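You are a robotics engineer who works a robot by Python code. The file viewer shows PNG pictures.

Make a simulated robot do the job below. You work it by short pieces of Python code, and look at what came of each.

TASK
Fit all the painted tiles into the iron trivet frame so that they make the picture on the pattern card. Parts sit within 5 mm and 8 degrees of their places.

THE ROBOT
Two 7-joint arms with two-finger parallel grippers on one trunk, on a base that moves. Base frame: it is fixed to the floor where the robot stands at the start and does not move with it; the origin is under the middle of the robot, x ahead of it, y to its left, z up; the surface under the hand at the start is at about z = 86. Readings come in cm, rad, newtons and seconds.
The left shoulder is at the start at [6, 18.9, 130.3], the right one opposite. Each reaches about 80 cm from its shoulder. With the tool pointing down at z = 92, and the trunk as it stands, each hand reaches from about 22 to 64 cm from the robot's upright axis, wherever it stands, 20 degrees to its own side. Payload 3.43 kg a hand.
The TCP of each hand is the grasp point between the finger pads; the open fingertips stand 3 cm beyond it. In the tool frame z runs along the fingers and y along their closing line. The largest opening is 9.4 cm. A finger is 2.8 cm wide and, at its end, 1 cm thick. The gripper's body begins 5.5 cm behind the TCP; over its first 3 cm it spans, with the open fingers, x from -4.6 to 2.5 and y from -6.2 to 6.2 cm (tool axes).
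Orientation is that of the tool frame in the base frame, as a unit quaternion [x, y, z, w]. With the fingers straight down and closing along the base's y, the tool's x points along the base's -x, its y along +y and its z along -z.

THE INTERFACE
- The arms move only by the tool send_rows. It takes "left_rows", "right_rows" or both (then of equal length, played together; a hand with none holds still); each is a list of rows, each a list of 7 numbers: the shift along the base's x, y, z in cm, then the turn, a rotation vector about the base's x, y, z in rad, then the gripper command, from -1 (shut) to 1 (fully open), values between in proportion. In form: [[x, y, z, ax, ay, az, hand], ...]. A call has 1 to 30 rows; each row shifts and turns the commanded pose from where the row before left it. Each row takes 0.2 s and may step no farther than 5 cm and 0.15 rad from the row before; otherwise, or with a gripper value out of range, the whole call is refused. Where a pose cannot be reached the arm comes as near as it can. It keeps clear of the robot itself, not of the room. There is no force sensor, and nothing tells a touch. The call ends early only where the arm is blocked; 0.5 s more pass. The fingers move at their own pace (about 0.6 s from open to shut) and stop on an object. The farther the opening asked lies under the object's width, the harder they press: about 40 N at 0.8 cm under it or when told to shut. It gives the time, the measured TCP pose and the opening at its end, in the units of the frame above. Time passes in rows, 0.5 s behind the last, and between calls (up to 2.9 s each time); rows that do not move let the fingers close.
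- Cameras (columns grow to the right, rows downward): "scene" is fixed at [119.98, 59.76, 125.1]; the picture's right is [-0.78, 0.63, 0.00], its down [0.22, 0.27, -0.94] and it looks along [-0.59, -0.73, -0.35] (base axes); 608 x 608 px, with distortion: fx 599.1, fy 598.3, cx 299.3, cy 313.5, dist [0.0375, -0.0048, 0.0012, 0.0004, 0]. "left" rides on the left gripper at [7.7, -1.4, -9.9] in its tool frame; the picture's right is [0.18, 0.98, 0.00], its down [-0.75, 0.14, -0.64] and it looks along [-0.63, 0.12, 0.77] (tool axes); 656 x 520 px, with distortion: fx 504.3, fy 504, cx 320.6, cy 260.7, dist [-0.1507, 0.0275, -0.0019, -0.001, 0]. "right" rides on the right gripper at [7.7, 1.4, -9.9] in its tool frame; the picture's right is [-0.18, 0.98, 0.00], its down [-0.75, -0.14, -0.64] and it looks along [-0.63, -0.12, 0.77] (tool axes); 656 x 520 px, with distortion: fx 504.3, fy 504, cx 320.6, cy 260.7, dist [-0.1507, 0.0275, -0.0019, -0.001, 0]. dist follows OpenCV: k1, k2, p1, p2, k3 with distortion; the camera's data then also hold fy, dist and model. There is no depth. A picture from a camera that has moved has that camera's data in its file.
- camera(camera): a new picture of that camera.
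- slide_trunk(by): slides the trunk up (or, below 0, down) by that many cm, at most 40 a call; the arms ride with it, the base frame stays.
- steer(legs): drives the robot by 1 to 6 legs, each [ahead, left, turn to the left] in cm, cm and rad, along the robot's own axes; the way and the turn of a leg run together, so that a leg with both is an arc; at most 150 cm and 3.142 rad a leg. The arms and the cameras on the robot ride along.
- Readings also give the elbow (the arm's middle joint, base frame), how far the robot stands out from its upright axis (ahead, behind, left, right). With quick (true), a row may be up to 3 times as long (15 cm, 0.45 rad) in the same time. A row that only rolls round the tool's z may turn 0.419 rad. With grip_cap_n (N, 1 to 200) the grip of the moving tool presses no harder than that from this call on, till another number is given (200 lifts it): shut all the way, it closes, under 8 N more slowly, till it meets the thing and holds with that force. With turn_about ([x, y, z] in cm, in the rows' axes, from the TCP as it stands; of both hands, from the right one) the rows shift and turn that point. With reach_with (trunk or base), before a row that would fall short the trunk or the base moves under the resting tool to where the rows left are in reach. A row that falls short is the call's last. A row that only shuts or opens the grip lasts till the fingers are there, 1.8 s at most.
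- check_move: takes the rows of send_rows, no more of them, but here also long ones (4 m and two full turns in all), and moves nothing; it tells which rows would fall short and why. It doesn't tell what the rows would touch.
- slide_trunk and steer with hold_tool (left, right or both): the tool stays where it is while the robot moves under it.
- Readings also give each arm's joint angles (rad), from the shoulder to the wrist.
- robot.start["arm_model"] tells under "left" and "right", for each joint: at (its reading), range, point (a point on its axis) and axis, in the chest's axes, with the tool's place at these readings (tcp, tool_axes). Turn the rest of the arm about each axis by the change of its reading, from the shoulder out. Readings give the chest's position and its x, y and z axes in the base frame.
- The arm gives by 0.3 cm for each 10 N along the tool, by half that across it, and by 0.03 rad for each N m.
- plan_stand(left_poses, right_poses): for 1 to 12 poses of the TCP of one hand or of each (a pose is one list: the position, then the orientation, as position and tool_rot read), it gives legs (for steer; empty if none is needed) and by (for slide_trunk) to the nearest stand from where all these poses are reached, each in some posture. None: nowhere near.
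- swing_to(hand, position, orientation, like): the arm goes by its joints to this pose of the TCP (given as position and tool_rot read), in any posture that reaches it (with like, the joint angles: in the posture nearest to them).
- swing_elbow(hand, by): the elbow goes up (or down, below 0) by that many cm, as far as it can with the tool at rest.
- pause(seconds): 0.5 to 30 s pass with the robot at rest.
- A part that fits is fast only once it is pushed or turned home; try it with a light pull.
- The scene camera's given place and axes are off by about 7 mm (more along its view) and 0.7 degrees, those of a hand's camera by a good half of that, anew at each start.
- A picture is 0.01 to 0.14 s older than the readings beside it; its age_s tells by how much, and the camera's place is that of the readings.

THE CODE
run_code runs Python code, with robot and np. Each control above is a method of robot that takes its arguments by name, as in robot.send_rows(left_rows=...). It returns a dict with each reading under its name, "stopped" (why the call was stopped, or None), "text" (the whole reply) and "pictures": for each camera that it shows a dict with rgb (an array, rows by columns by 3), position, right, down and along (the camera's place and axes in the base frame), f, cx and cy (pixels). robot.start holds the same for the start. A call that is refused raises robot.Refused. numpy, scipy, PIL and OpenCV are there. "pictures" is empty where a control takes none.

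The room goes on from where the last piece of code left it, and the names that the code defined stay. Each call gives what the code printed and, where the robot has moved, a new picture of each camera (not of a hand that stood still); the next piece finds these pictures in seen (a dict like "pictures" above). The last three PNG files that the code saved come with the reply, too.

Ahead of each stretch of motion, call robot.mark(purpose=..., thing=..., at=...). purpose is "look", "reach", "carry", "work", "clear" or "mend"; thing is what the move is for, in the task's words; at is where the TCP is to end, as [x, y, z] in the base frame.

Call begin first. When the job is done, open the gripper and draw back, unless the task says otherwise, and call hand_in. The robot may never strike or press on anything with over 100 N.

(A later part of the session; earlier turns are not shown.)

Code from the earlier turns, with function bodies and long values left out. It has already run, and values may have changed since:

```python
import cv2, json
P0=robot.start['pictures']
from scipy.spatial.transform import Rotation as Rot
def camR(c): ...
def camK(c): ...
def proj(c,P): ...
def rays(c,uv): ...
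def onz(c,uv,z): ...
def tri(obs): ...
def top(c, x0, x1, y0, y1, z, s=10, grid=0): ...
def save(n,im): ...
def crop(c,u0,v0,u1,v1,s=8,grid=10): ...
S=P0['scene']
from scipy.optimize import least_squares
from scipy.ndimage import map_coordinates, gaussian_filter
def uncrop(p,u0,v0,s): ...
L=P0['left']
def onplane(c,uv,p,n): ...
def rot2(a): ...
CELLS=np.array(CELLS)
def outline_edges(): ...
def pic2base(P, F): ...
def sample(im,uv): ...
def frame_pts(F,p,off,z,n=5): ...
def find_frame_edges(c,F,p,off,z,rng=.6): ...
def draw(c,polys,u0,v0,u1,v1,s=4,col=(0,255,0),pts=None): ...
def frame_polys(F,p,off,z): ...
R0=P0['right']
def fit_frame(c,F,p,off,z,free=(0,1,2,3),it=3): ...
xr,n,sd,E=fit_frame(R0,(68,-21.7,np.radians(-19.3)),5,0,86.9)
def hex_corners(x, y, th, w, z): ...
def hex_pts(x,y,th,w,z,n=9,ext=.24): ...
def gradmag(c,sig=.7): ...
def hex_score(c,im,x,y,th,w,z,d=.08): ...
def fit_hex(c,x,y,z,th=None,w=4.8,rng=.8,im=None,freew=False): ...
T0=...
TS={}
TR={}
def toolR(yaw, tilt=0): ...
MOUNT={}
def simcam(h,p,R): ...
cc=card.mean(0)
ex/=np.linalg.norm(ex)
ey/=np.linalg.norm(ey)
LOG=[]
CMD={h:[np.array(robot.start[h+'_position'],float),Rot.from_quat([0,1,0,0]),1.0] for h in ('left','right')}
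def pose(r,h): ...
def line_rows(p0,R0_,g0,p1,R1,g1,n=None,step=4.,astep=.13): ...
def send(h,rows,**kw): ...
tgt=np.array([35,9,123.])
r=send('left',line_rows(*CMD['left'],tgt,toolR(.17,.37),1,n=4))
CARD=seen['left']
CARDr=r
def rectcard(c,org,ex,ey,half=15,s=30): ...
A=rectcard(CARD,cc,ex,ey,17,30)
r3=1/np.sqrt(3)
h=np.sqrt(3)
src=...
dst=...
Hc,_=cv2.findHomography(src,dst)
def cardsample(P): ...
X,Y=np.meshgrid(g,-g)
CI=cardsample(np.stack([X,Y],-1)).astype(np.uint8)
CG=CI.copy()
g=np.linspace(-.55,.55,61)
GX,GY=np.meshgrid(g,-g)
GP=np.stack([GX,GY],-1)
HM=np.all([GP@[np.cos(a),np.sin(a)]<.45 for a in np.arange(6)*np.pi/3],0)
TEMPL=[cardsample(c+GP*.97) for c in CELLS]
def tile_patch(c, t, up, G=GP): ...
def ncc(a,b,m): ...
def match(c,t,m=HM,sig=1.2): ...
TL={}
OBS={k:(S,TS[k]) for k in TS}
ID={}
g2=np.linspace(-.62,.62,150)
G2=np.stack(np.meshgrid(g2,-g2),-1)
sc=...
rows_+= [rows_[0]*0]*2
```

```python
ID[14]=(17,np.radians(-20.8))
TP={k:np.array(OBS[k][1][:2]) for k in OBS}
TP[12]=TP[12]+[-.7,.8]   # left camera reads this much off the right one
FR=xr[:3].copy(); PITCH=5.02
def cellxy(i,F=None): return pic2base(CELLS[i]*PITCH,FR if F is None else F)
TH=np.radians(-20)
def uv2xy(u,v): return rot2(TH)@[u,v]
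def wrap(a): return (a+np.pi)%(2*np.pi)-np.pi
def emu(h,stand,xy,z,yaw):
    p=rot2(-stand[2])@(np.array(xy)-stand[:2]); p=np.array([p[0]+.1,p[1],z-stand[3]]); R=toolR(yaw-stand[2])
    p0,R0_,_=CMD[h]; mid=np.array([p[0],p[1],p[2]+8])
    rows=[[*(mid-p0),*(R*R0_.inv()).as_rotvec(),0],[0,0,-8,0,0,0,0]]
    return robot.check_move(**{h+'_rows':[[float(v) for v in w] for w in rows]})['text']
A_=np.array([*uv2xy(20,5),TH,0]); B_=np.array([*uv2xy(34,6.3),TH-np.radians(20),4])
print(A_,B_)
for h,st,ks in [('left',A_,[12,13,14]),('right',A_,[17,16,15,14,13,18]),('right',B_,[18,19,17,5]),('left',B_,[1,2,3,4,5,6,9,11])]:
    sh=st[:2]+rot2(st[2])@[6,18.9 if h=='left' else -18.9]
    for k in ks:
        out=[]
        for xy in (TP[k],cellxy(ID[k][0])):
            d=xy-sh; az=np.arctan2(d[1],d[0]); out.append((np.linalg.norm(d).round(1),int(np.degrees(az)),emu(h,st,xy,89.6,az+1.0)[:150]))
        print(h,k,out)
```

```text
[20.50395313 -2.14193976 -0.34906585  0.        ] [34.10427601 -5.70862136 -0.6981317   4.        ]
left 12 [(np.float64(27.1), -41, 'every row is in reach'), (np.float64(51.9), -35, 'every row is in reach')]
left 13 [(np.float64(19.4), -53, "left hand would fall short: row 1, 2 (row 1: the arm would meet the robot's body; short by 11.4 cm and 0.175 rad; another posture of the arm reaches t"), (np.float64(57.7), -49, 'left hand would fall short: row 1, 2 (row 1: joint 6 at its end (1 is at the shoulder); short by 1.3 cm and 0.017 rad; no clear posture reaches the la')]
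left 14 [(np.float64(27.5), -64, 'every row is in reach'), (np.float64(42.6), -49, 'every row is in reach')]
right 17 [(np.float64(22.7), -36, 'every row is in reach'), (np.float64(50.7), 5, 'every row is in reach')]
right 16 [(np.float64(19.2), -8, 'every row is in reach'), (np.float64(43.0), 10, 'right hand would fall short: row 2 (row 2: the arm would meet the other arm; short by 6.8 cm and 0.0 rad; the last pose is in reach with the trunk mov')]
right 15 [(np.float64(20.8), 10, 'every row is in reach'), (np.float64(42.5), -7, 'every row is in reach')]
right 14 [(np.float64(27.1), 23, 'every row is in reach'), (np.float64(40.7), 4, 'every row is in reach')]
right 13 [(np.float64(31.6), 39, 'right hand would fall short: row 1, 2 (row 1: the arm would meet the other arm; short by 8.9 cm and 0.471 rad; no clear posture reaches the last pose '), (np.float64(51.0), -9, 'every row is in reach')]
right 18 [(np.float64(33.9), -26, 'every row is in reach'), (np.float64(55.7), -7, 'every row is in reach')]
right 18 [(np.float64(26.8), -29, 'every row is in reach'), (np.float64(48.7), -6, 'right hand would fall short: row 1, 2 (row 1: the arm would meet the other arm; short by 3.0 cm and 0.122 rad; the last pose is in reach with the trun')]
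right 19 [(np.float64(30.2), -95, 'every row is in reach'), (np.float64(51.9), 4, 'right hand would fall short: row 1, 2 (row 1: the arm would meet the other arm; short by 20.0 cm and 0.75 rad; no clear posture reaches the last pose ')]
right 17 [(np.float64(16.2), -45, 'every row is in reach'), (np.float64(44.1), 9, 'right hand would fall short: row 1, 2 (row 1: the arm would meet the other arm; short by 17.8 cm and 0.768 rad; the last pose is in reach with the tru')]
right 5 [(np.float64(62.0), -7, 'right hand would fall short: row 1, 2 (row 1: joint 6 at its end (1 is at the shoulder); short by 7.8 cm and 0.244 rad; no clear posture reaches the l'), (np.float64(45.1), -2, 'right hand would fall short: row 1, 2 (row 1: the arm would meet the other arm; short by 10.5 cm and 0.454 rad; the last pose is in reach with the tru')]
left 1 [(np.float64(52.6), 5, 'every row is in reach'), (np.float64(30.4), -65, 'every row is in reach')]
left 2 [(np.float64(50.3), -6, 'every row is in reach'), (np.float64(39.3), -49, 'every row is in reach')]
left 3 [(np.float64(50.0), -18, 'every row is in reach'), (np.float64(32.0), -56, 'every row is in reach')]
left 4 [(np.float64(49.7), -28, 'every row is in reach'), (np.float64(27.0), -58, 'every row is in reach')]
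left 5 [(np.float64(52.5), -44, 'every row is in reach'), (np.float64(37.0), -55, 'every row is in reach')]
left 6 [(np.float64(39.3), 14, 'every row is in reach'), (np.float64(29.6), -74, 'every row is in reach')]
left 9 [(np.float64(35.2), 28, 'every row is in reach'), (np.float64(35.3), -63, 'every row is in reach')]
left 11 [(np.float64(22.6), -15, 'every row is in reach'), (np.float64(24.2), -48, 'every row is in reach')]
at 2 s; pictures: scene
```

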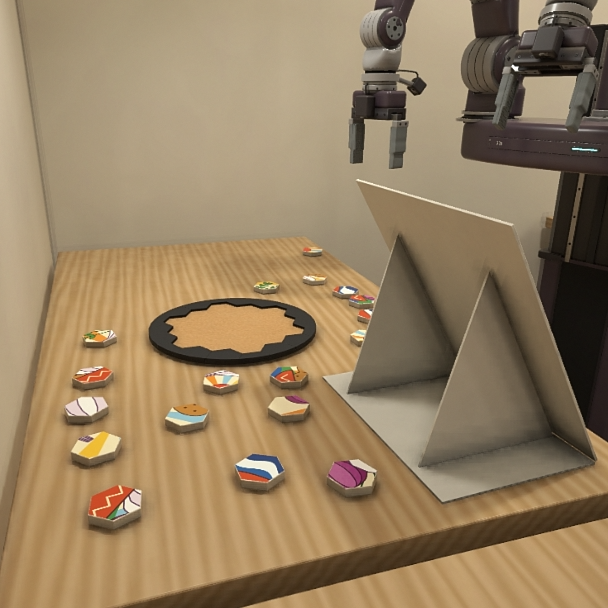

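```python
def rect(c,yaw,x0,x1,y0,y1): return np.array(c)+np.array([[x0,y0],[x1,y0],[x1,y1],[x0,y1]])@rot2(yaw).T
def dense(P,n=12): return np.vstack([P[i]+(P[(i+1)%len(P)]-P[i])*t for i in range(len(P)) for t in np.linspace(0,1,n,endpoint=False)])
def polydist(P,Q):
    Qf=Q.astype(np.float32); return min(-cv2.pointPolygonTest(Qf,(float(p[0]),float(p[1])),True) for p in dense(P))
def nbr(i,ang):  # neighbour cell in picture direction ang (0 = right)
    d=np.linalg.norm(CELLS-(CELLS[i]+[np.cos(ang),np.sin(ang)]),axis=1); return int(np.argmin(d)) if d.min()<.1 else None
def options(k,h,st,left_on_table,placed,op=6.2):
    sh=st[:2]+rot2(st[2])@[6,18.9 if h=='left' else -18.9]; i,up=ID[k]; out=[]
    az=[np.arctan2(*(xy-sh)[::-1]) for xy in (TP[k],cellxy(i))]
    for j in range(-2,4):
        yg=up+j*np.pi/3; yp=FR[2]+j*np.pi/3; rg=wrap(yg-az[0]); rp=wrap(yp-az[1])
        if max(abs(rg),abs(rp))>np.radians(160): continue
        cl=min([9]+[polydist(rect(TP[k],yg,-1.4,1.4,s*op/2,s*(op/2+1.1)),hex_corners(*TP[m],ID[m][1]+np.pi/6,4.85,0)[:,:2]) for m in left_on_table if m!=k and np.linalg.norm(TP[m]-TP[k])<12 for s in (-1,1)])
        nb=[nbr(i,j*np.pi/3+a) for a in (0,np.pi)]
        out.append(f'   j={j} yaw {np.degrees(az[0]+rg):.0f}->{np.degrees(az[1]+rp):.0f} rel {np.degrees(rg):.0f}->{np.degrees(rp):.0f} clear {cl:.1f} under fingers {nb} {"DROP" if any(n in placed for n in nb) else "free"}')
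    print(f't{k}->c{i} {h}'); print('\n'.join(out))
seq=[(12,'left',A_),(17,'right',A_),(16,'right',A_),(15,'right',A_),(14,'right',A_),(13,'right',A_),(18,'right',B_),(19,'right',B_)]+[(k,'left',B_) for k in (3,8,5,2,10,9,1,6,4,11,7)]
rem=list(TP); pl=[]
for k,h,st in seq:
    options(k,h,st,rem,pl); rem.remove(k); pl.append(ID[k][0])
```

```text
t12->c3 left
   j=-2 yaw 13->-140 rel 55->-105 clear 3.6 under fingers [7, 0] free
   j=-1 yaw 73->-80 rel 115->-45 clear 2.3 under fingers [8, None] free
   j=1 yaw -167->40 rel -125->75 clear 3.6 under fingers [0, 7] free
   j=2 yaw -107->100 rel -65->135 clear 2.3 under fingers [None, 8] free
t17->c8 right
   j=-2 yaw -23->-140 rel 13->-145 clear 3.7 under fingers [12, 4] free
   j=-1 yaw 37->-80 rel 73->-85 clear 4.4 under fingers [13, 3] DROP
   j=0 yaw 97->-20 rel 133->-25 clear 6.7 under fingers [9, 7] free
   j=2 yaw -143->100 rel -107->95 clear 4.4 under fingers [3, 13] DROP
   j=3 yaw -83->160 rel -47->155 clear 6.7 under fingers [7, 9] free
t16->c16 right
   j=-2 yaw -149->-140 rel -141->-150 clear 0.4 under fingers [None, 13] free
   j=-1 yaw -89->-80 rel -81->-90 clear 2.5 under fingers [None, 12] free
   j=0 yaw -29->-20 rel -21->-30 clear -0.4 under fingers [17, None] free
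   j=1 yaw 31->40 rel 39->30 clear 0.4 under fingers [13, None] free
   j=2 yaw 91->100 rel 99->90 clear 2.5 under fingers [12, None] free
   j=3 yaw 151->160 rel 159->150 clear -0.4 under fingers [None, 17] free
t15->c15 right
   j=-2 yaw 36->-140 rel 26->-132 clear 3.6 under fingers [18, 11] free
   j=-1 yaw 96->-80 rel 86->-72 clear 2.7 under fingers [None, 10] free
   j=0 yaw 156->-20 rel 146->-12 clear 1.6 under fingers [None, 14] free
   j=1 yaw -144->40 rel -154->48 clear 3.6 under fingers [11, 18] free
   j=2 yaw -84->100 rel -94->108 clear 2.7 under fingers [10, None] free
t14->c17 right
   j=-1 yaw -81->-80 rel -104->-84 clear 5.4 under fingers [None, 13] free
   j=0 yaw -21->-20 rel -44->-24 clear 2.3 under fingers [18, 16] DROP
   j=1 yaw 39->40 rel 16->36 clear 2.4 under fingers [14, None] free
   j=2 yaw 99->100 rel 76->96 clear 5.4 under fingers [13, None] free
   j=3 yaw 159->160 rel 136->156 clear 2.3 under fingers [16, 18] DROP
t13->c6 right
   j=-2 yaw -47->-140 rel -86->-130 clear 9.0 under fingers [10, None] free
   j=-1 yaw 13->-80 rel -26->-70 clear 9.0 under fingers [11, 2] free
   j=0 yaw 73->-20 rel 34->-10 clear 9.0 under fingers [None, 5] free
   j=1 yaw 133->40 rel 94->50 clear 9.0 under fingers [None, 10] free
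   j=2 yaw 193->100 rel 154->110 clear 9.0 under fingers [2, 11] free
t18->c2 right
   j=-2 yaw 99->-140 rel 128->-133 clear 9.0 under fingers [5, None] free
   j=0 yaw -141->-20 rel -112->-13 clear 9.0 under fingers [None, 1] free
   j=1 yaw -81->40 rel -52->47 clear 9.0 under fingers [None, 5] free
   j=2 yaw -21->100 rel 8->107 clear 9.0 under fingers [None, 6] DROP
t19->c0 right
   j=-2 yaw 44->-140 rel 139->-144 clear 9.0 under fingers [3, None] DROP
   j=0 yaw -196->-20 rel -101->-24 clear 9.0 under fingers [1, None] free
   j=1 yaw -136->40 rel -41->36 clear 9.0 under fingers [None, 3] DROP
   j=2 yaw -76->100 rel 19->96 clear 9.0 under fingers [None, 4] free
   j=3 yaw -16->160 rel 79->156 clear 9.0 under fingers [None, 1] free
t3->c9 left
   j=-2 yaw -38->-140 rel -20->-83 clear 2.5 under fingers [13, 5] free
   j=-1 yaw 22->-80 rel 40->-23 clear 3.1 under fingers [14, 4] free
   j=0 yaw 82->-20 rel 100->37 clear 4.9 under fingers [10, 8] DROP
   j=2 yaw -158->100 rel -140->157 clear 3.1 under fingers [4, 14] free
   j=3 yaw -98->-200 rel -80->-143 clear 4.9 under fingers [8, 10] DROP
t8->c4 left
   j=-2 yaw -126->-140 rel -106->-91 clear 2.6 under fingers [8, 1] DROP
   j=-1 yaw -66->-80 rel -46->-31 clear 3.2 under fingers [9, 0] DROP
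   j=0 yaw -6->-20 rel 14->29 clear 4.4 under fingers [5, 3] DROP
   j=1 yaw 54->40 rel 74->89 clear 2.6 under fingers [1, 8] DROP
   j=2 yaw 114->100 rel 134->149 clear 3.2 under fingers [0, 9] DROP
t5->c5 left
   j=-2 yaw -98->-140 rel -53->-84 clear 9.0 under fingers [9, 2] DROP
   j=-1 yaw -38->-80 rel 7->-24 clear 9.0 under fingers [10, 1] free
   j=0 yaw 22->-20 rel 67->36 clear 9.0 under fingers [6, 4] DROP
   j=1 yaw 82->40 rel 127->96 clear 9.0 under fingers [2, 9] DROP
   j=3 yaw -158->-200 rel -113->-144 clear 9.0 under fingers [4, 6] DROP
t2->c1 left
   j=-2 yaw -6->-140 rel 1->-91 clear 4.6 under fingers [4, None] DROP
   j=-1 yaw 54->-80 rel 61->-31 clear 4.8 under fingers [5, None] DROP
   j=0 yaw 114->-20 rel 121->29 clear 4.3 under fingers [2, 0] DROP
   j=2 yaw -126->100 rel -119->149 clear 4.8 under fingers [None, 5] DROP
   j=3 yaw -66->-200 rel -59->-151 clear 4.3 under fingers [0, 2] DROP
t10->c11 left
   j=-2 yaw -27->-140 rel -29->-71 clear 2.1 under fingers [15, None] DROP
   j=-1 yaw 33->-80 rel 31->-11 clear 4.2 under fingers [None, 6] DROP
   j=0 yaw 93->-20 rel 91->49 clear 3.0 under fingers [None, 10] free
   j=1 yaw 153->40 rel 151->109 clear 2.1 under fingers [None, 15] DROP
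   j=3 yaw -87->-200 rel -89->-131 clear 3.0 under fingers [10, None] free
t9->c10 left
   j=-2 yaw -27->-140 rel -55->-77 clear 5.5 under fingers [14, 6] DROP
   j=-1 yaw 33->-80 rel 5->-17 clear 2.7 under fingers [15, 5] DROP
   j=0 yaw 93->-20 rel 65->43 clear 3.8 under fingers [11, 9] DROP
   j=1 yaw 153->40 rel 125->103 clear 5.5 under fingers [6, 14] DROP
   j=3 yaw -87->-200 rel -115->-137 clear 3.8 under fingers [9, 11] DROP
t1->c14 left
   j=-2 yaw -0->-140 rel -6->-74 clear 9.0 under fingers [17, 10] DROP
   j=-1 yaw 60->-80 rel 54->-14 clear 9.0 under fingers [18, 9] DROP
   j=0 yaw 120->-20 rel 114->46 clear 9.0 under fingers [15, 13] DROP
   j=3 yaw -60->-200 rel -66->-134 clear 9.0 under fingers [13, 15] DROP
t6->c18 left
   j=-2 yaw -109->-140 rel -123->-65 clear 9.0 under fingers [None, 15] DROP
   j=-1 yaw -49->-80 rel -63->-5 clear 9.0 under fingers [None, 14] DROP
   j=0 yaw 11->-20 rel -3->55 clear 9.0 under fingers [None, 17] DROP
   j=1 yaw 71->40 rel 57->115 clear 9.0 under fingers [15, None] DROP
t4->c13 left
   j=-1 yaw -137->-80 rel -108->-22 clear 9.0 under fingers [17, 8] DROP
   j=0 yaw -77->-20 rel -48->38 clear 9.0 under fingers [14, 12] DROP
   j=1 yaw -17->40 rel 12->98 clear 9.0 under fingers [9, 16] DROP
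   j=2 yaw 43->100 rel 72->158 clear 9.0 under fingers [8, 17] DROP
   j=3 yaw 103->-200 rel 132->-142 clear 9.0 under fingers [12, 14] DROP
t11->c12 left
   j=-2 yaw 30->-140 rel 46->-91 clear 9.0 under fingers [None, 8] DROP
   j=-1 yaw 90->-80 rel 106->-31 clear 9.0 under fingers [16, 7] DROP
   j=1 yaw -150->40 rel -134->89 clear 9.0 under fingers [8, None] DROP
   j=2 yaw -90->100 rel -74->149 clear 9.0 under fingers [7, 16] DROP
   j=3 yaw -30->-200 rel -14->-151 clear 9.0 under fingers [None, 13] DROP
t7->c7 left
   j=-2 yaw -137->-140 rel -129->-100 clear 9.0 under fingers [None, 3] DROP
   j=-1 yaw -77->-80 rel -69->-40 clear 9.0 under fingers [12, None] DROP
   j=0 yaw -17->-20 rel -9->20 clear 9.0 under fingers [8, None] DROP
   j=1 yaw 43->40 rel 51->80 clear 9.0 under fingers [3, None] DROP
   j=2 yaw 103->100 rel 111->140 clear 9.0 under fingers [None, 12] DROP
at 2 s; pictures: none, as the robot has not moved
```

```python
def arc_leg(cur,tgt):
    d=rot2(-cur[2])@(np.array(tgt[:2])-cur[:2]); th=wrap(tgt[2]-cur[2]); k=np.sinc(th/2/np.pi)
    a=rot2(-th/2)@d/k; return [float(a[0]),float(a[1]),float(th)]
cur=np.array(r['robot x, y, heading']); leg=arc_leg(cur,A_); print(leg)
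robot.mark(purpose='reach',thing='painted tiles near the front edge',at=[56.5,-5.6,123])
r=robot.steer(legs=[leg]); LOG.append(r); print(r['text'])
```

```text
[20.48300820005215, 1.2925302181130458, -0.35106585039886573]
time: 4.3
left_position: [56.8, -6.16, 122.68]
left_tool_rot: [0.093, 0.979, -0.016, 0.183]
left_gripper_width: 9.38
left_joint angles: [-0.468, -0.106, 0.291, 2.288, -0.559, 0.422, 1.121]
left_elbow: [35.74, 9.82, 160.76]
right_position: [44.42, -36.45, 114.52]
right_tool_rot: [0.178, 0.984, 0.0, -0.002]
right_gripper_width: 9.39
right_joint angles: [0.162, 0.183, 0.321, 2.192, 0.0, 0.447, -0.162]
right_elbow: [31.27, -29.07, 157.94]
trunk travel left (down, up): [-87.5, 11.5]
robot x, y, heading: [20.67, -2.4, -0.355]
stands out: [39.0, 25.8, 27.6, 29.7]
chest position: [20.93, -2.68, 130.17]
chest axes: [[0.9369, -0.3496, -0.0021], [0.3496, 0.9369, 0.0004], [0.0018, -0.0011, 1.0]]
at 4 s; pictures: scene, right, left
```

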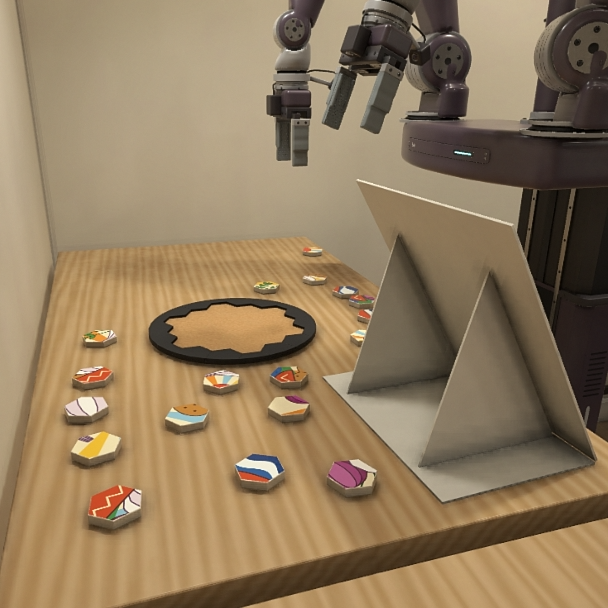

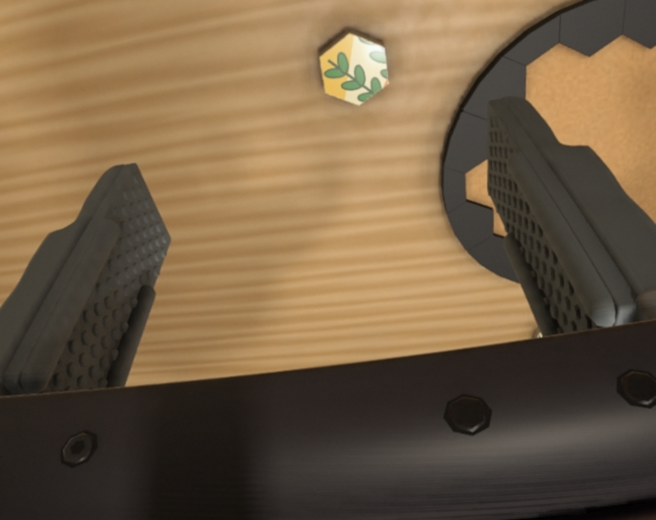

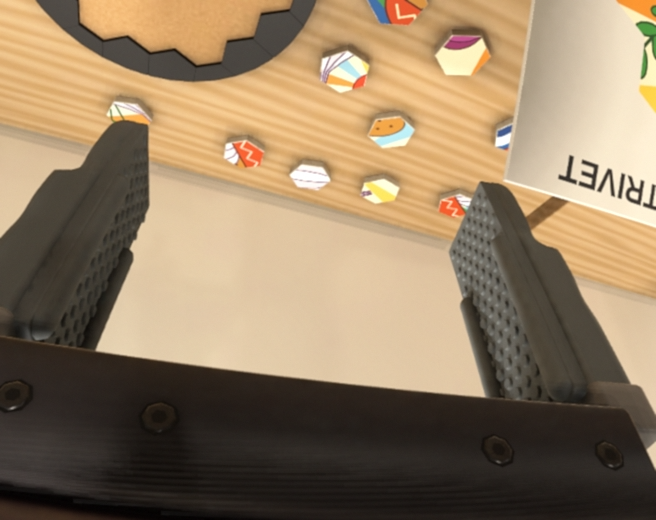

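```python
AM=robot.start['arm_model']
def fk_chest(h,q):
    m=AM[h]; R=np.eye(3); t=np.zeros(3); pts=[]
    for i in range(7):
        a=np.array(m['axis'][i]); a/=np.linalg.norm(a); p=np.array(m['point'][i]); pts.append(R@p+t)
        Ri=Rot.from_rotvec(a*(q[i]-m['at'][i])).as_matrix(); t=R@(p-Ri@p)+t; R=R@Ri
    return R@m['tcp']+t, Rot.from_matrix(R@np.array(m['tool_axes']).T), pts
def fk(r,h):
    p,R,_=fk_chest(h,r[h+'_joint angles']); C=Rot.from_matrix(np.array(r['chest axes']).T)
    return C.apply(p)+r['chest position'], C*R
def campose_tcp(c,h,R): return c['position']-R.apply([7.7,-1.4 if h=='left' else 1.4,-9.9])
VIEWS=[]
def addview(h,c,rd,tag): VIEWS.append(dict(h=h,c=c,r=rd,tag=tag,cmd=(CMD[h][0].copy(),CMD[h][1]))); return VIEWS[-1]
for h in ('left','right'): VIEWS.append(dict(h=h,c=P0[h],r=robot.start,tag='start',cmd=None))
VIEWS.append(dict(h='left',c=CARD,r=CARDr,tag='card',cmd=None))
for h in ('left','right'): VIEWS.append(dict(h=h,c=seen[h],r=r,tag='A',cmd=None))
for v in VIEWS:
    p,R=pose(v['r'],v['h']); pf,Rf=fk(v['r'],v['h']); Rc=Rot.from_matrix(camR(v['c']).T@MOUNT[v['h']][1])
    print(v['h'],v['tag'],p,(pf-p).round(2),(campose_tcp(v['c'],v['h'],R)-p).round(2),(Rf*R.inv()).as_rotvec().round(4),(Rc*R.inv()).as_rotvec().round(4))
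for h in ('left','right'):
    p,R=pose(r,h); pf,Rf=fk(r,h); CMD[h][0]=(p+pf+campose_tcp(seen[h],h,R))/3; CMD[h][1]=Rot.concatenate([R,Rf]).mean()
def gcmd(w): return float(np.clip(2*w/9.39-1,-1,1))
def ease(n):
    s=np.linspace(0,1,n+1); return s*s*(3-2*s)*.6+s*.4
def move_rows(h,p1,R1,g1=None,step=4.,astep=.13,n=None,start=None):
    p0,R0_,g0=start or CMD[h]; g1=g0 if g1 is None else g1
    dp=np.array(p1,float)-p0; rv=(R1*R0_.inv()).as_rotvec()
    n=n or max(1,int(np.ceil(1.3*max(np.linalg.norm(dp)/step,np.linalg.norm(rv)/astep))))
    s=ease(n); return [[*(dp*(s[i+1]-s[i])),*(rv*(s[i+1]-s[i])),g0+(g1-g0)*(i+1)/n] for i in range(n)]
tgt=[*TP[12],95.]; rows=move_rows('left',tgt,toolR(np.radians(13.4)),gcmd(6.4))
print(robot.check_move(left_rows=[[float(x) for x in w] for w in rows])['text'])
robot.mark(purpose='reach',thing='tile with the sun, lower half',at=[float(x) for x in tgt])
r=send('left',rows); print(r['text'])
```

```text
left start [ 27.87   6.8  120.73] [-0.14  0.18 -0.05] [-0.   -0.02 -0.18] [-0.0019  0.0023  0.0001] [-0.  0.  0.]
right start [ 34.03 -23.5  114.66] [-0.06  0.13  0.05] [-0.06  0.21 -0.01] [-0.0003 -0.0036 -0.0001] [ 0. -0. -0.]
left card [ 34.96   9.14 122.78] [-0.11  0.23  0.12] [-0.1   0.11  0.01] [-0.0021 -0.004  -0.0004] [ 0.0008 -0.0064 -0.0008]
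left A [ 56.8   -6.16 122.68] [-0.01  0.03  0.08] [-0.15  0.12  0.13] [-0.0025 -0.0024  0.0001] [ 0.0002 -0.0038  0.0016]
right A [ 44.42 -36.45 114.52] [0.05 0.01 0.07] [-0.03  0.29  0.14] [ 0.0004 -0.0015  0.0007] [ 0.0019 -0.0005  0.0006]
every row is in reach
left t 6.8 stopped None pos [52.41 -4.3  94.98] err [-0.37  0.2  -0.02] rot err [0.002 0.    0.003] w 6.39 pics []
time: 6.8
left_position: [52.41, -4.3, 94.98]
left_tool_rot: [-0.118, 0.993, 0.001, 0.0]
left_gripper_width: 6.39
left_joint angles: [-0.372, 0.429, 1.058, 1.653, -0.744, 0.003, 1.709]
left_elbow: [49.88, -2.34, 142.59]
right_position: [44.2, -36.29, 114.62]
right_tool_rot: [0.178, 0.984, 0.0, -0.001]
right_gripper_width: 9.39
right_joint angles: [0.162, 0.182, 0.321, 2.196, 0.0, 0.445, -0.164]
right_elbow: [31.54, -28.89, 157.95]
left joints allow a turn about the tool's z of: [6.283, -4.887]
trunk travel left (down, up): [-87.5, 11.5]
robot x, y, heading: [20.65, -2.39, -0.355]
stands out: [38.8, 25.8, 27.3, 29.7]
chest position: [20.73, -2.52, 130.19]
chest axes: [[0.9369, -0.3496, -0.0009], [0.3496, 0.9369, 0.0004], [0.0007, -0.0007, 1.0]]
at 7 s; pictures: scene, left
```

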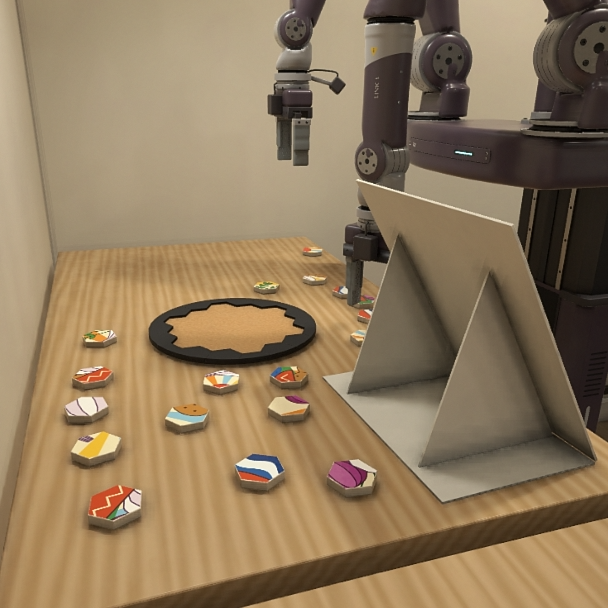

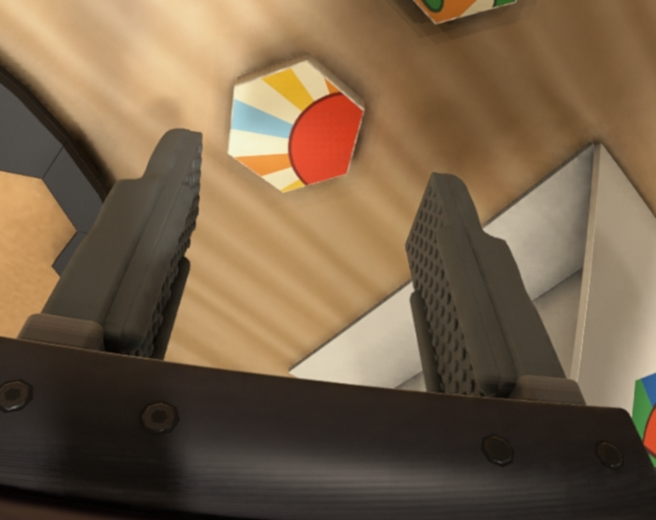

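```python
def readings():
    return robot.camera(camera='left')
rd=robot.camera(camera='left'); print(rd['text']); print(rd['pictures'].keys())
V1=addview('left',seen['left'],rd,'hover12')
save('a.png',crop(seen['left'],215,45,380,205,7))
save('b.png',np.clip(np.hstack([crop(seen['left'],150,115,230,275,7),crop(seen['left'],390,150,470,310,7)])*1.8,0,255).astype(np.uint8))
save('c.png',np.clip(np.hstack([crop(P0['left'],90,110,170,270,7),crop(P0['left'],435,160,515,320,7)])*1.6,0,255).astype(np.uint8))
```

```text
taken
dict_keys(['left'])
at 7 s; pictures: a.png, b.png, c.png
```

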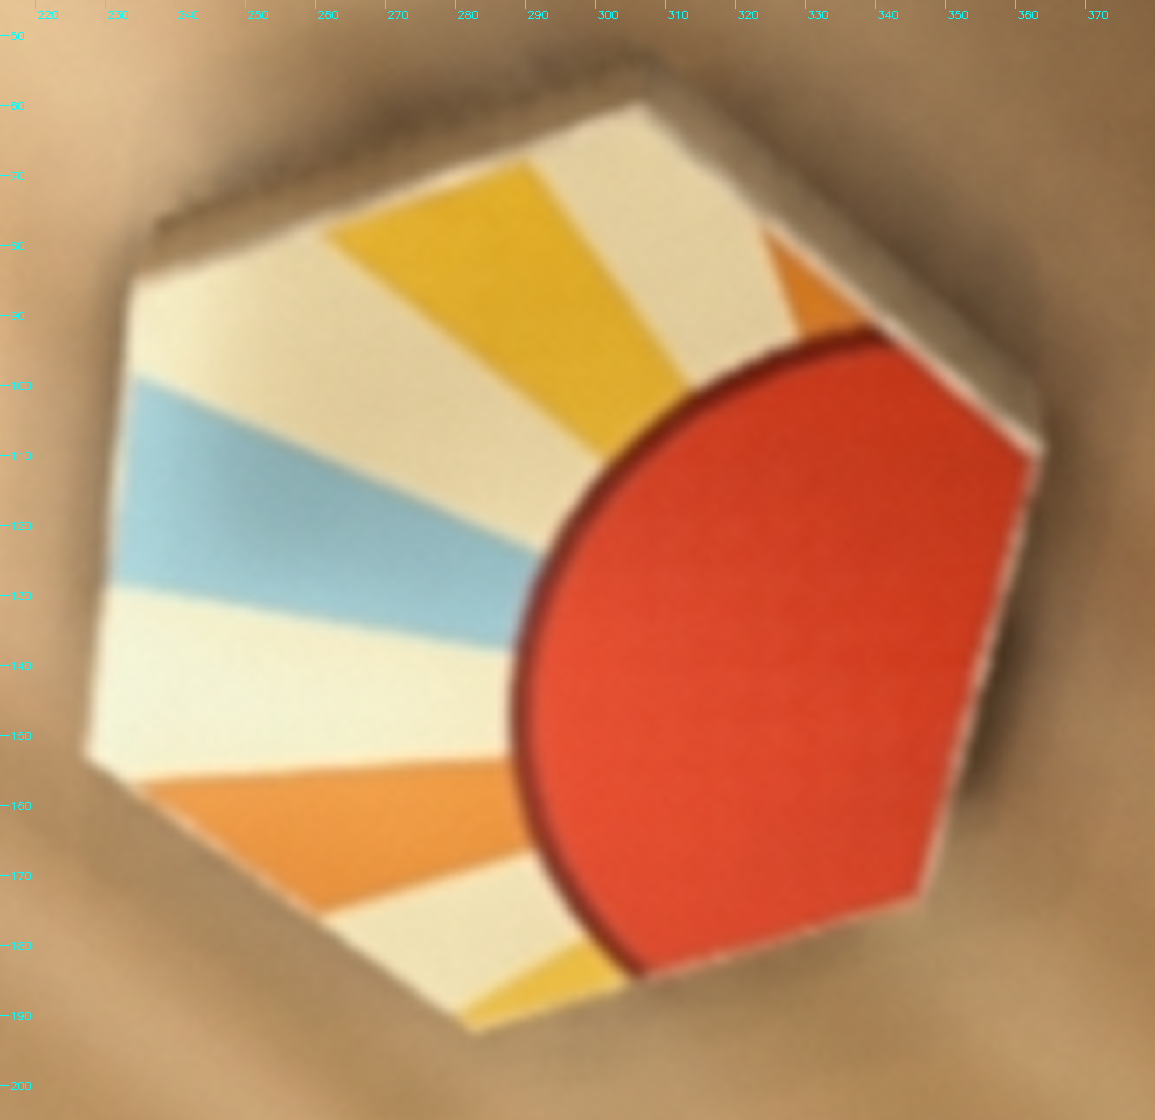

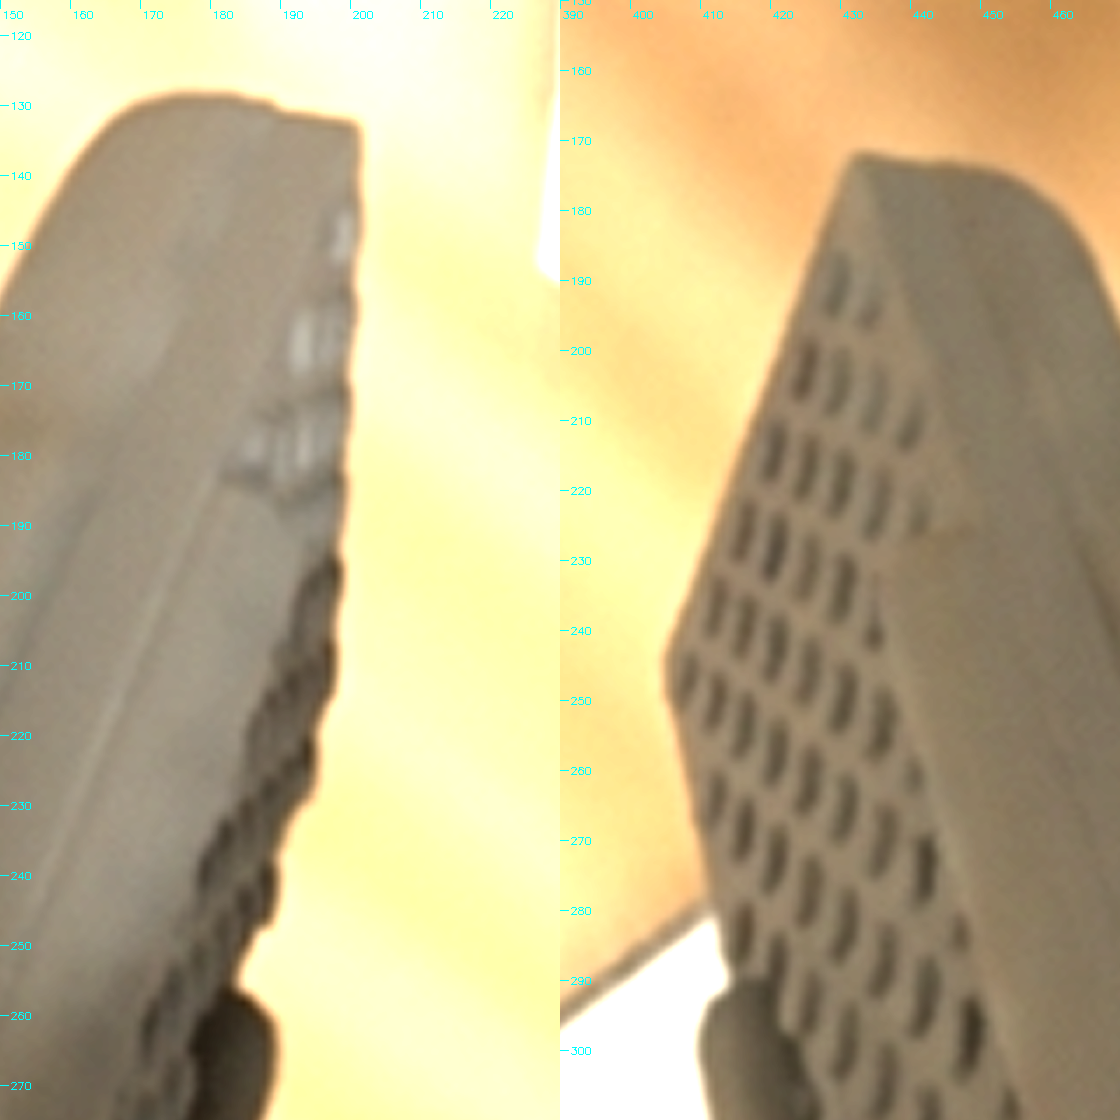

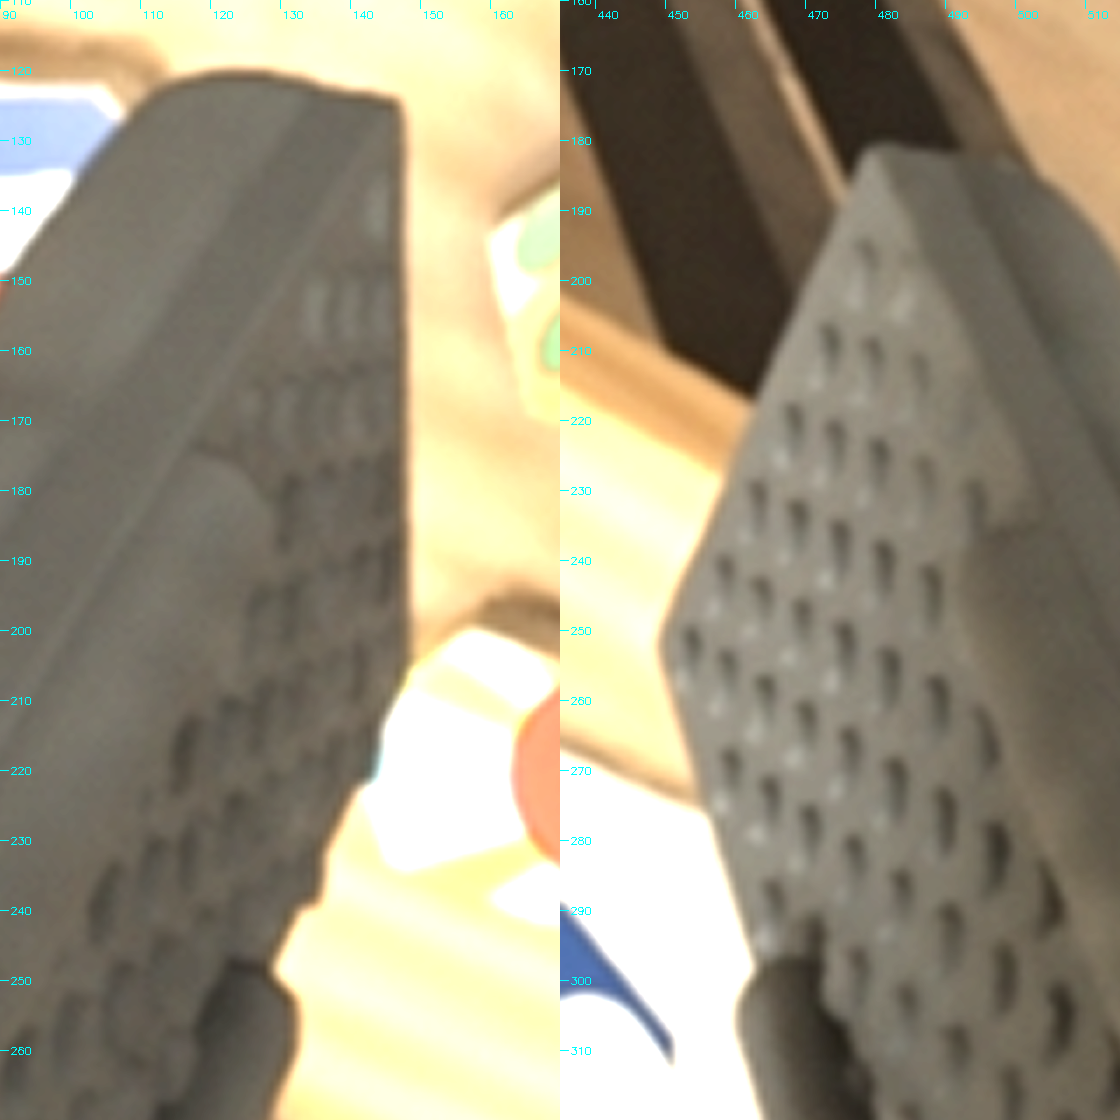

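```python
NOM={}
for h,s in (('left',-1),('right',1)):
    Ms=[camR(v['c'])@pose(v['r'],h)[1].as_matrix() for v in VIEWS if v['h']==h and v['tag']=='start']
    NOM[h]=(np.array([7.7,1.4*s,-9.9]),Ms[0])
def toolcam(h,m,c=None):   # camera in the tool frame, m = mount error (3 shift, 3 turn)
    c=dict(P0[h] if c is None else c); c['position']=NOM[h][0]+m[:3]; Aa=NOM[h][1]@Rot.from_rotvec(m[3:6]).as_matrix().T
    c['right'],c['down'],c['along']=Aa; return c
FING={'left':[(6.39,-1,1,(201.8,132.2)),(6.39,-1,-1,(197.7,213.5)),(6.39,1,1,(432.0,171.5)),(6.39,1,-1,(404.6,244.5)),
 (9.38,-1,1,(147.6,124.3)),(9.38,-1,-1,(148.8,205.)),(9.38,1,1,(479,180.)),(9.38,1,-1,(449,251.5))]}
def fres(h,m,a,e):
    c=toolcam(h,m); return np.concatenate([proj(c,[sx*a,sy*(w/2+e),3.])-uv for w,sy,sx,uv in FING[h]])
print(fres('left',np.zeros(6),1.4,0).round(1))
rr=least_squares(lambda x:np.r_[fres('left',x[:6],x[6],x[7])/.6,x[:3]/.3,x[3:6]/.005,(x[6]-1.4)/.2,x[7]/.1],np.r_[np.zeros(6),1.4,0]); print(rr.x.round(4),fres('left',rr.x[:6],*rr.x[6:]).round(1), np.sqrt(np.diag(np.linalg.inv(rr.jac.T@rr.jac))).round(4))
ML=rr.x[:6]
RA=VIEWS[4]['c']
save('b.png',np.clip(np.hstack([crop(RA,110,145,190,285,7),crop(RA,460,85,540,225,7)])*1.4,0,255).astype(np.uint8))
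save('c.png',np.clip(np.hstack([crop(R0,110,145,190,285,7),crop(R0,460,85,540,225,7)])*1.4,0,255).astype(np.uint8))
```

```text
[12.9 -7.2 11.6 -5.4  4.6 -8.5  4.3 -5.9 13.3 -7.5 12.3 -4.1  5.1 -7.9  3.3 -6.1]
[ 0.0938  0.2089  0.2298 -0.0003  0.0018 -0.0018  1.3546  0.0814] [-0.1  0.1 -0.  -0.6 -0.4 -0.1  0.2 -0.  -0.1 -0.2  0.2  0.7  0.5  0.3 -0.4 -0.2] [0.0836 0.0666 0.1019 0.0037 0.0046 0.0023 0.013  0.0307]
at 7 s; pictures: b.png, c.png
```

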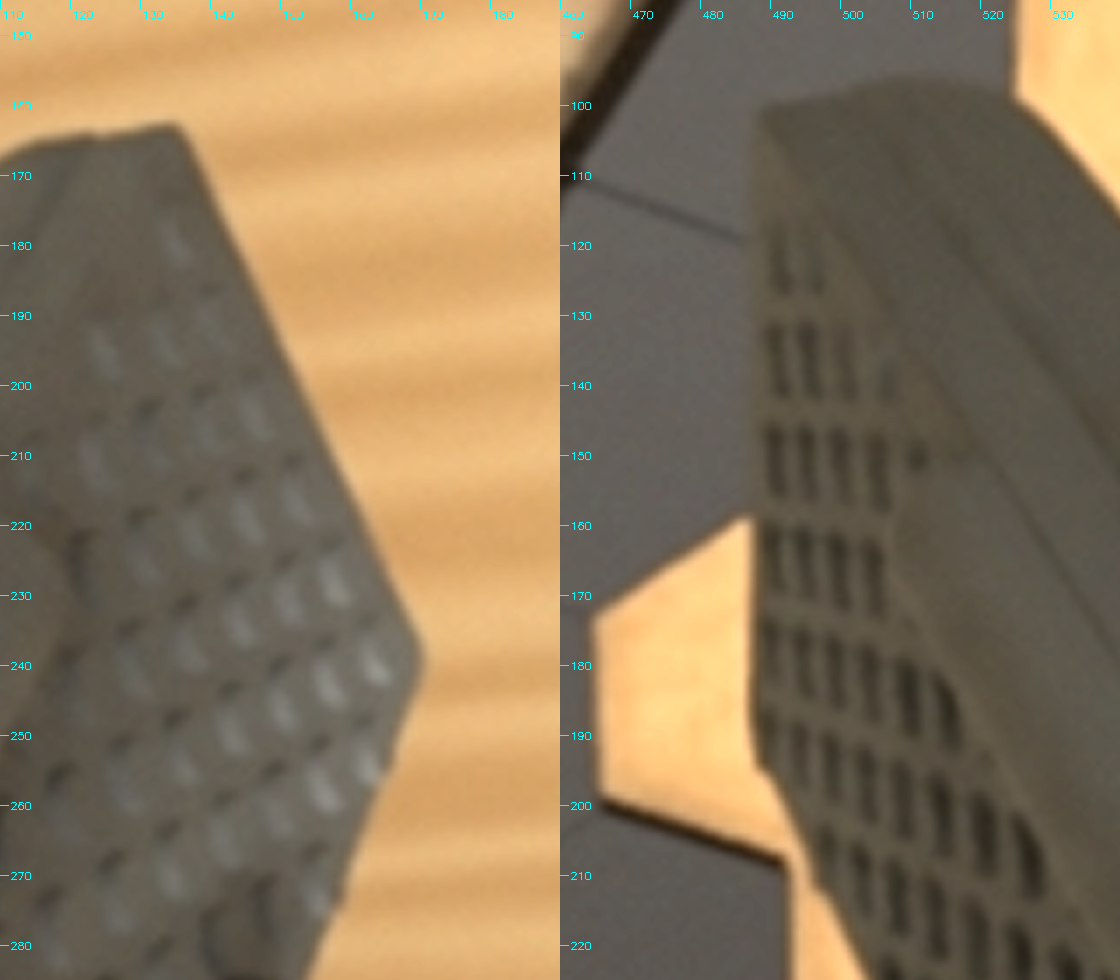

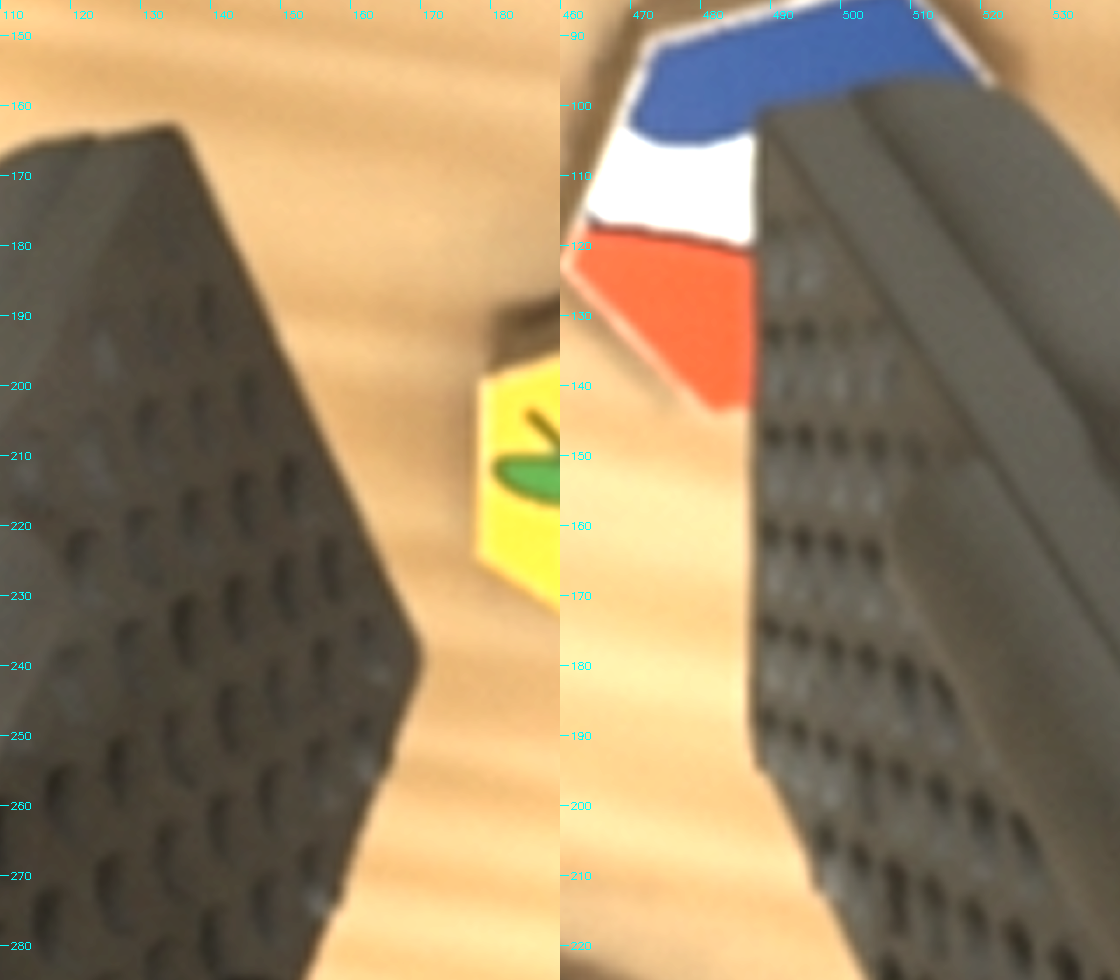

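```python
FING['right']=[(9.39,-1,1,(135.8,162.4)),(9.39,-1,-1,(171,238.8)),(9.39,1,1,(487.6,100.4)),(9.39,1,-1,(487.2,190.5))]
rr2=least_squares(lambda x:np.r_[fres('right',x[:6],rr.x[6],rr.x[7])/.6,x[:3]/.3,x[3:6]/.005],np.zeros(6)); print(rr2.x.round(4),fres('right',rr2.x,*rr.x[6:]).round(1))
G=dict(left=ML.copy(),right=rr2.x.copy(),scene=np.zeros(6),fing=rr.x[6:].copy(),tile=np.array([4.85,87.]),frame=np.array([*xr[:3],5.02,0.,86.9]))
def box(x0,x1,y0,y1,z0,z1): return np.array([[x,y,z] for x in (x0,x1) for y in (y0,y1) for z in (z0,z1)],float)
def gripmask(h,w,dil=4):
    c=toolcam(h,G[h]); m=np.zeros((520,656),np.uint8)
    for s in (-1,1):
        for b in (box(-1.38,1.38,s*(w/2+.03),s*(w/2+1.05),.8,3.0),box(-1.5,1.5,s*(w/2-.06),s*(w/2+1.6),-3.5,1.35),box(-1.6,1.6,s*(w/2-.06),s*(w/2+1.7),-4.5,-1)):
            uv=proj(c,b); uv=uv[uv[:,0]>-5e3]; cv2.fillConvexPoly(m,cv2.convexHull(np.round(uv).astype(np.int32)),1)
    pl=[(0,335),(160,357),(330,380),(500,394),(655,402)] if h=='left' else [(0,393),(160,380),(330,364),(500,342),(655,318)]
    cv2.fillPoly(m,[np.array(pl+[(655,519),(0,519)],np.int32)],1)
    m=cv2.dilate(m,np.ones((2*dil+1,2*dil+1),np.uint8)); m[:3]=1; m[:,:3]=1; m[:,-3:]=1
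    return m
def mkview(h,c,r,tag,sig=.07):
    p,R=pose(r,h); pf,Rf=fk(r,h); Rc=Rot.from_matrix(camR(c).T@NOM[h][1]); Rm=Rot.concatenate([R,Rf,Rf]).mean()
    return dict(h=h,c=c,r=r,tag=tag,p=(p+pf+campose_tcp(c,h,Rm))/3,R=Rm,pf=pf,Rf=Rf,d=np.zeros(6),sig=sig,w=r[h+'_gripper_width'],edges={},held=None)
def vtool(v,d=None):
    d=v['d'] if d is None else d; return v['p']+d[:3],Rot.from_rotvec(d[3:])*v['R']
def vcam(v,d=None,m=None):
    h=v['h']; m=G[h] if m is None else m; c=dict(v['c'])
    if h=='scene':
        c['position']=v['c']['position']+m[:3]; c['right'],c['down'],c['along']=camR(v['c'])@Rot.from_rotvec(m[3:]).as_matrix().T; return c
    p,R=vtool(v,d); t=toolcam(h,m); Rm=R.as_matrix(); c['position']=p+Rm@t['position']
    c['right'],c['down'],c['along']=np.array([t['right'],t['down'],t['along']])@Rm.T; return c
def edge_search(c,P,N,mask,rng,sign=1,chan=(.1,.45,.45),minc=3.):
    # strongest bright->dark step going outward (along N); returns index, pixel, strength
    im=gaussian_filter(c['rgb'].astype(float)@np.array(chan),.5)
    uv=proj(c,P); tt=proj(c,P+np.c_[-N[:,1],N[:,0],N[:,2]]*.05)-uv; tt/=np.linalg.norm(tt,axis=1,keepdims=True)+1e-9
    nn=np.c_[tt[:,1],-tt[:,0]]; nn*=np.sign(np.sum(nn*(proj(c,P+N*.05)-uv),1))[:,None]
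    ts=np.arange(-rng-1,rng+1.01,.25); out=[]
    for k in range(len(P)):
        q=uv[k]+ts[:,None]*nn[k]
        if q.min()<2 or q[:,0].max()>im.shape[1]-3 or q[:,1].max()>im.shape[0]-3: continue
        if mask is not None and mask[q[4:-4,1].astype(int),q[4:-4,0].astype(int)].any(): continue
        pr=np.mean([map_coordinates(im,[q[:,1]+a*tt[k,1],q[:,0]+a*tt[k,0]],order=1) for a in (-1,0,1)],0)
        g=sign*(pr[:-6]-pr[6:])/1.5; tg=ts[3:-3]; j=np.argmax(g*np.exp(-.5*(tg/(rng*1.2))**2))
        while 0<j<len(g)-1 and g[j+1]>g[j]: j+=1
        while 0<j<len(g)-1 and g[j-1]>g[j]: j-=1
        if j in (0,len(g)-1) or g[j]<minc: continue
        den=g[j-1]-2*g[j]+g[j+1]; t=tg[j]+(.125*(g[j-1]-g[j+1])/den if den<0 else 0)
        out.append((k,uv[k]+t*nn[k],g[j],nn[k]))
    if not out: return None
    return dict(k=np.array([o[0] for o in out]),uv=np.array([o[1] for o in out]),g=np.array([o[2] for o in out]),n=np.array([o[3] for o in out]))
def eres(c,P,E): return np.sum((proj(c,P[E['k']])-E['uv'])*E['n'],1)
def hexP(t,n=9): return hex_pts(*t,n=n,ext=.23)
def refine_hex(c,t,mask,free=(0,1,2),rngs=(4,2.5,2)):
    t=np.array(t,float); free=list(free)
    for rng in rngs:
        P,N=hexP(t); E=edge_search(c,P,N,mask,rng)
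        if E is None or len(E['k'])<8: return None,None,None
        def f(y):
            u=t.copy(); u[free]=y; return np.r_[eres(c,hexP(u)[0],E),(y-t[free])*.3]
        s=least_squares(f,t[free],loss='soft_l1',f_scale=.4); t[free]=s.x
    return t,E,np.median(np.abs(eres(c,hexP(t)[0],E)))
def frameP(F): return frame_pts(F[:3],F[3],F[4],F[5],n=7)[:2]
def frame_edges(c,F,mask,rng):
    P,N=frameP(F); E=edge_search(c,P,N,mask,rng,chan=(.7,.3,0),minc=10)
    if E is None: return None
    v=c['position']-P[E['k']]; ok=np.sum(v[:,:2]*N[E['k'],:2],1)>.03*np.linalg.norm(v,axis=1)   # only edges whose wall is hidden
    E={a:b[ok] for a,b in E.items()}
    return E if len(E['k']) else None
VW=[mkview(v['h'],v['c'],v['r'],v['tag'],.15 if v['tag']=='A' else .07) for v in VIEWS[:5]]+[mkview('left',V1['c'],r,'hover12')]
o=[]
for v in (VW[5],VW[1],VW[0],VW[3]):
    m=gripmask(v['h'],v['w']); im=v['c']['rgb'].copy(); im[(m-cv2.erode(m,np.ones((3,3),np.uint8)))>0]=(0,255,0); o.append(im)
save('a.png',np.vstack([np.hstack(o[:2]),np.hstack(o[2:])]))
v=VW[5]; c=vcam(v); t,sc=fit_hex(c,*TP[12],87,w=4.85,freew=True); print(t); t,E,e=refine_hex(c,t,gripmask('left',v['w']),free=(0,1,2,3)); print(t,np.degrees(t[2]),e,v['p'])
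save('b.png',draw(c,[hex_corners(*t)],215,45,380,205,6,pts=E['uv']))
```

```text
[-0.7556  0.0844  0.7164  0.0002  0.0016  0.0021] [ 0.1  0.1 -0.2 -0.1  0.2  0.7 -0.2 -0.8]
[53.1205831  -4.86013772  0.75645872  4.74303755 87.        ]
[53.09471436 -4.82437571  0.76198833  4.82646286 87.        ] 43.658715520991535 0.13767733779617872 [52.41117011 -4.34285386 95.01759809]
at 7 s; pictures: a.png, b.png
```

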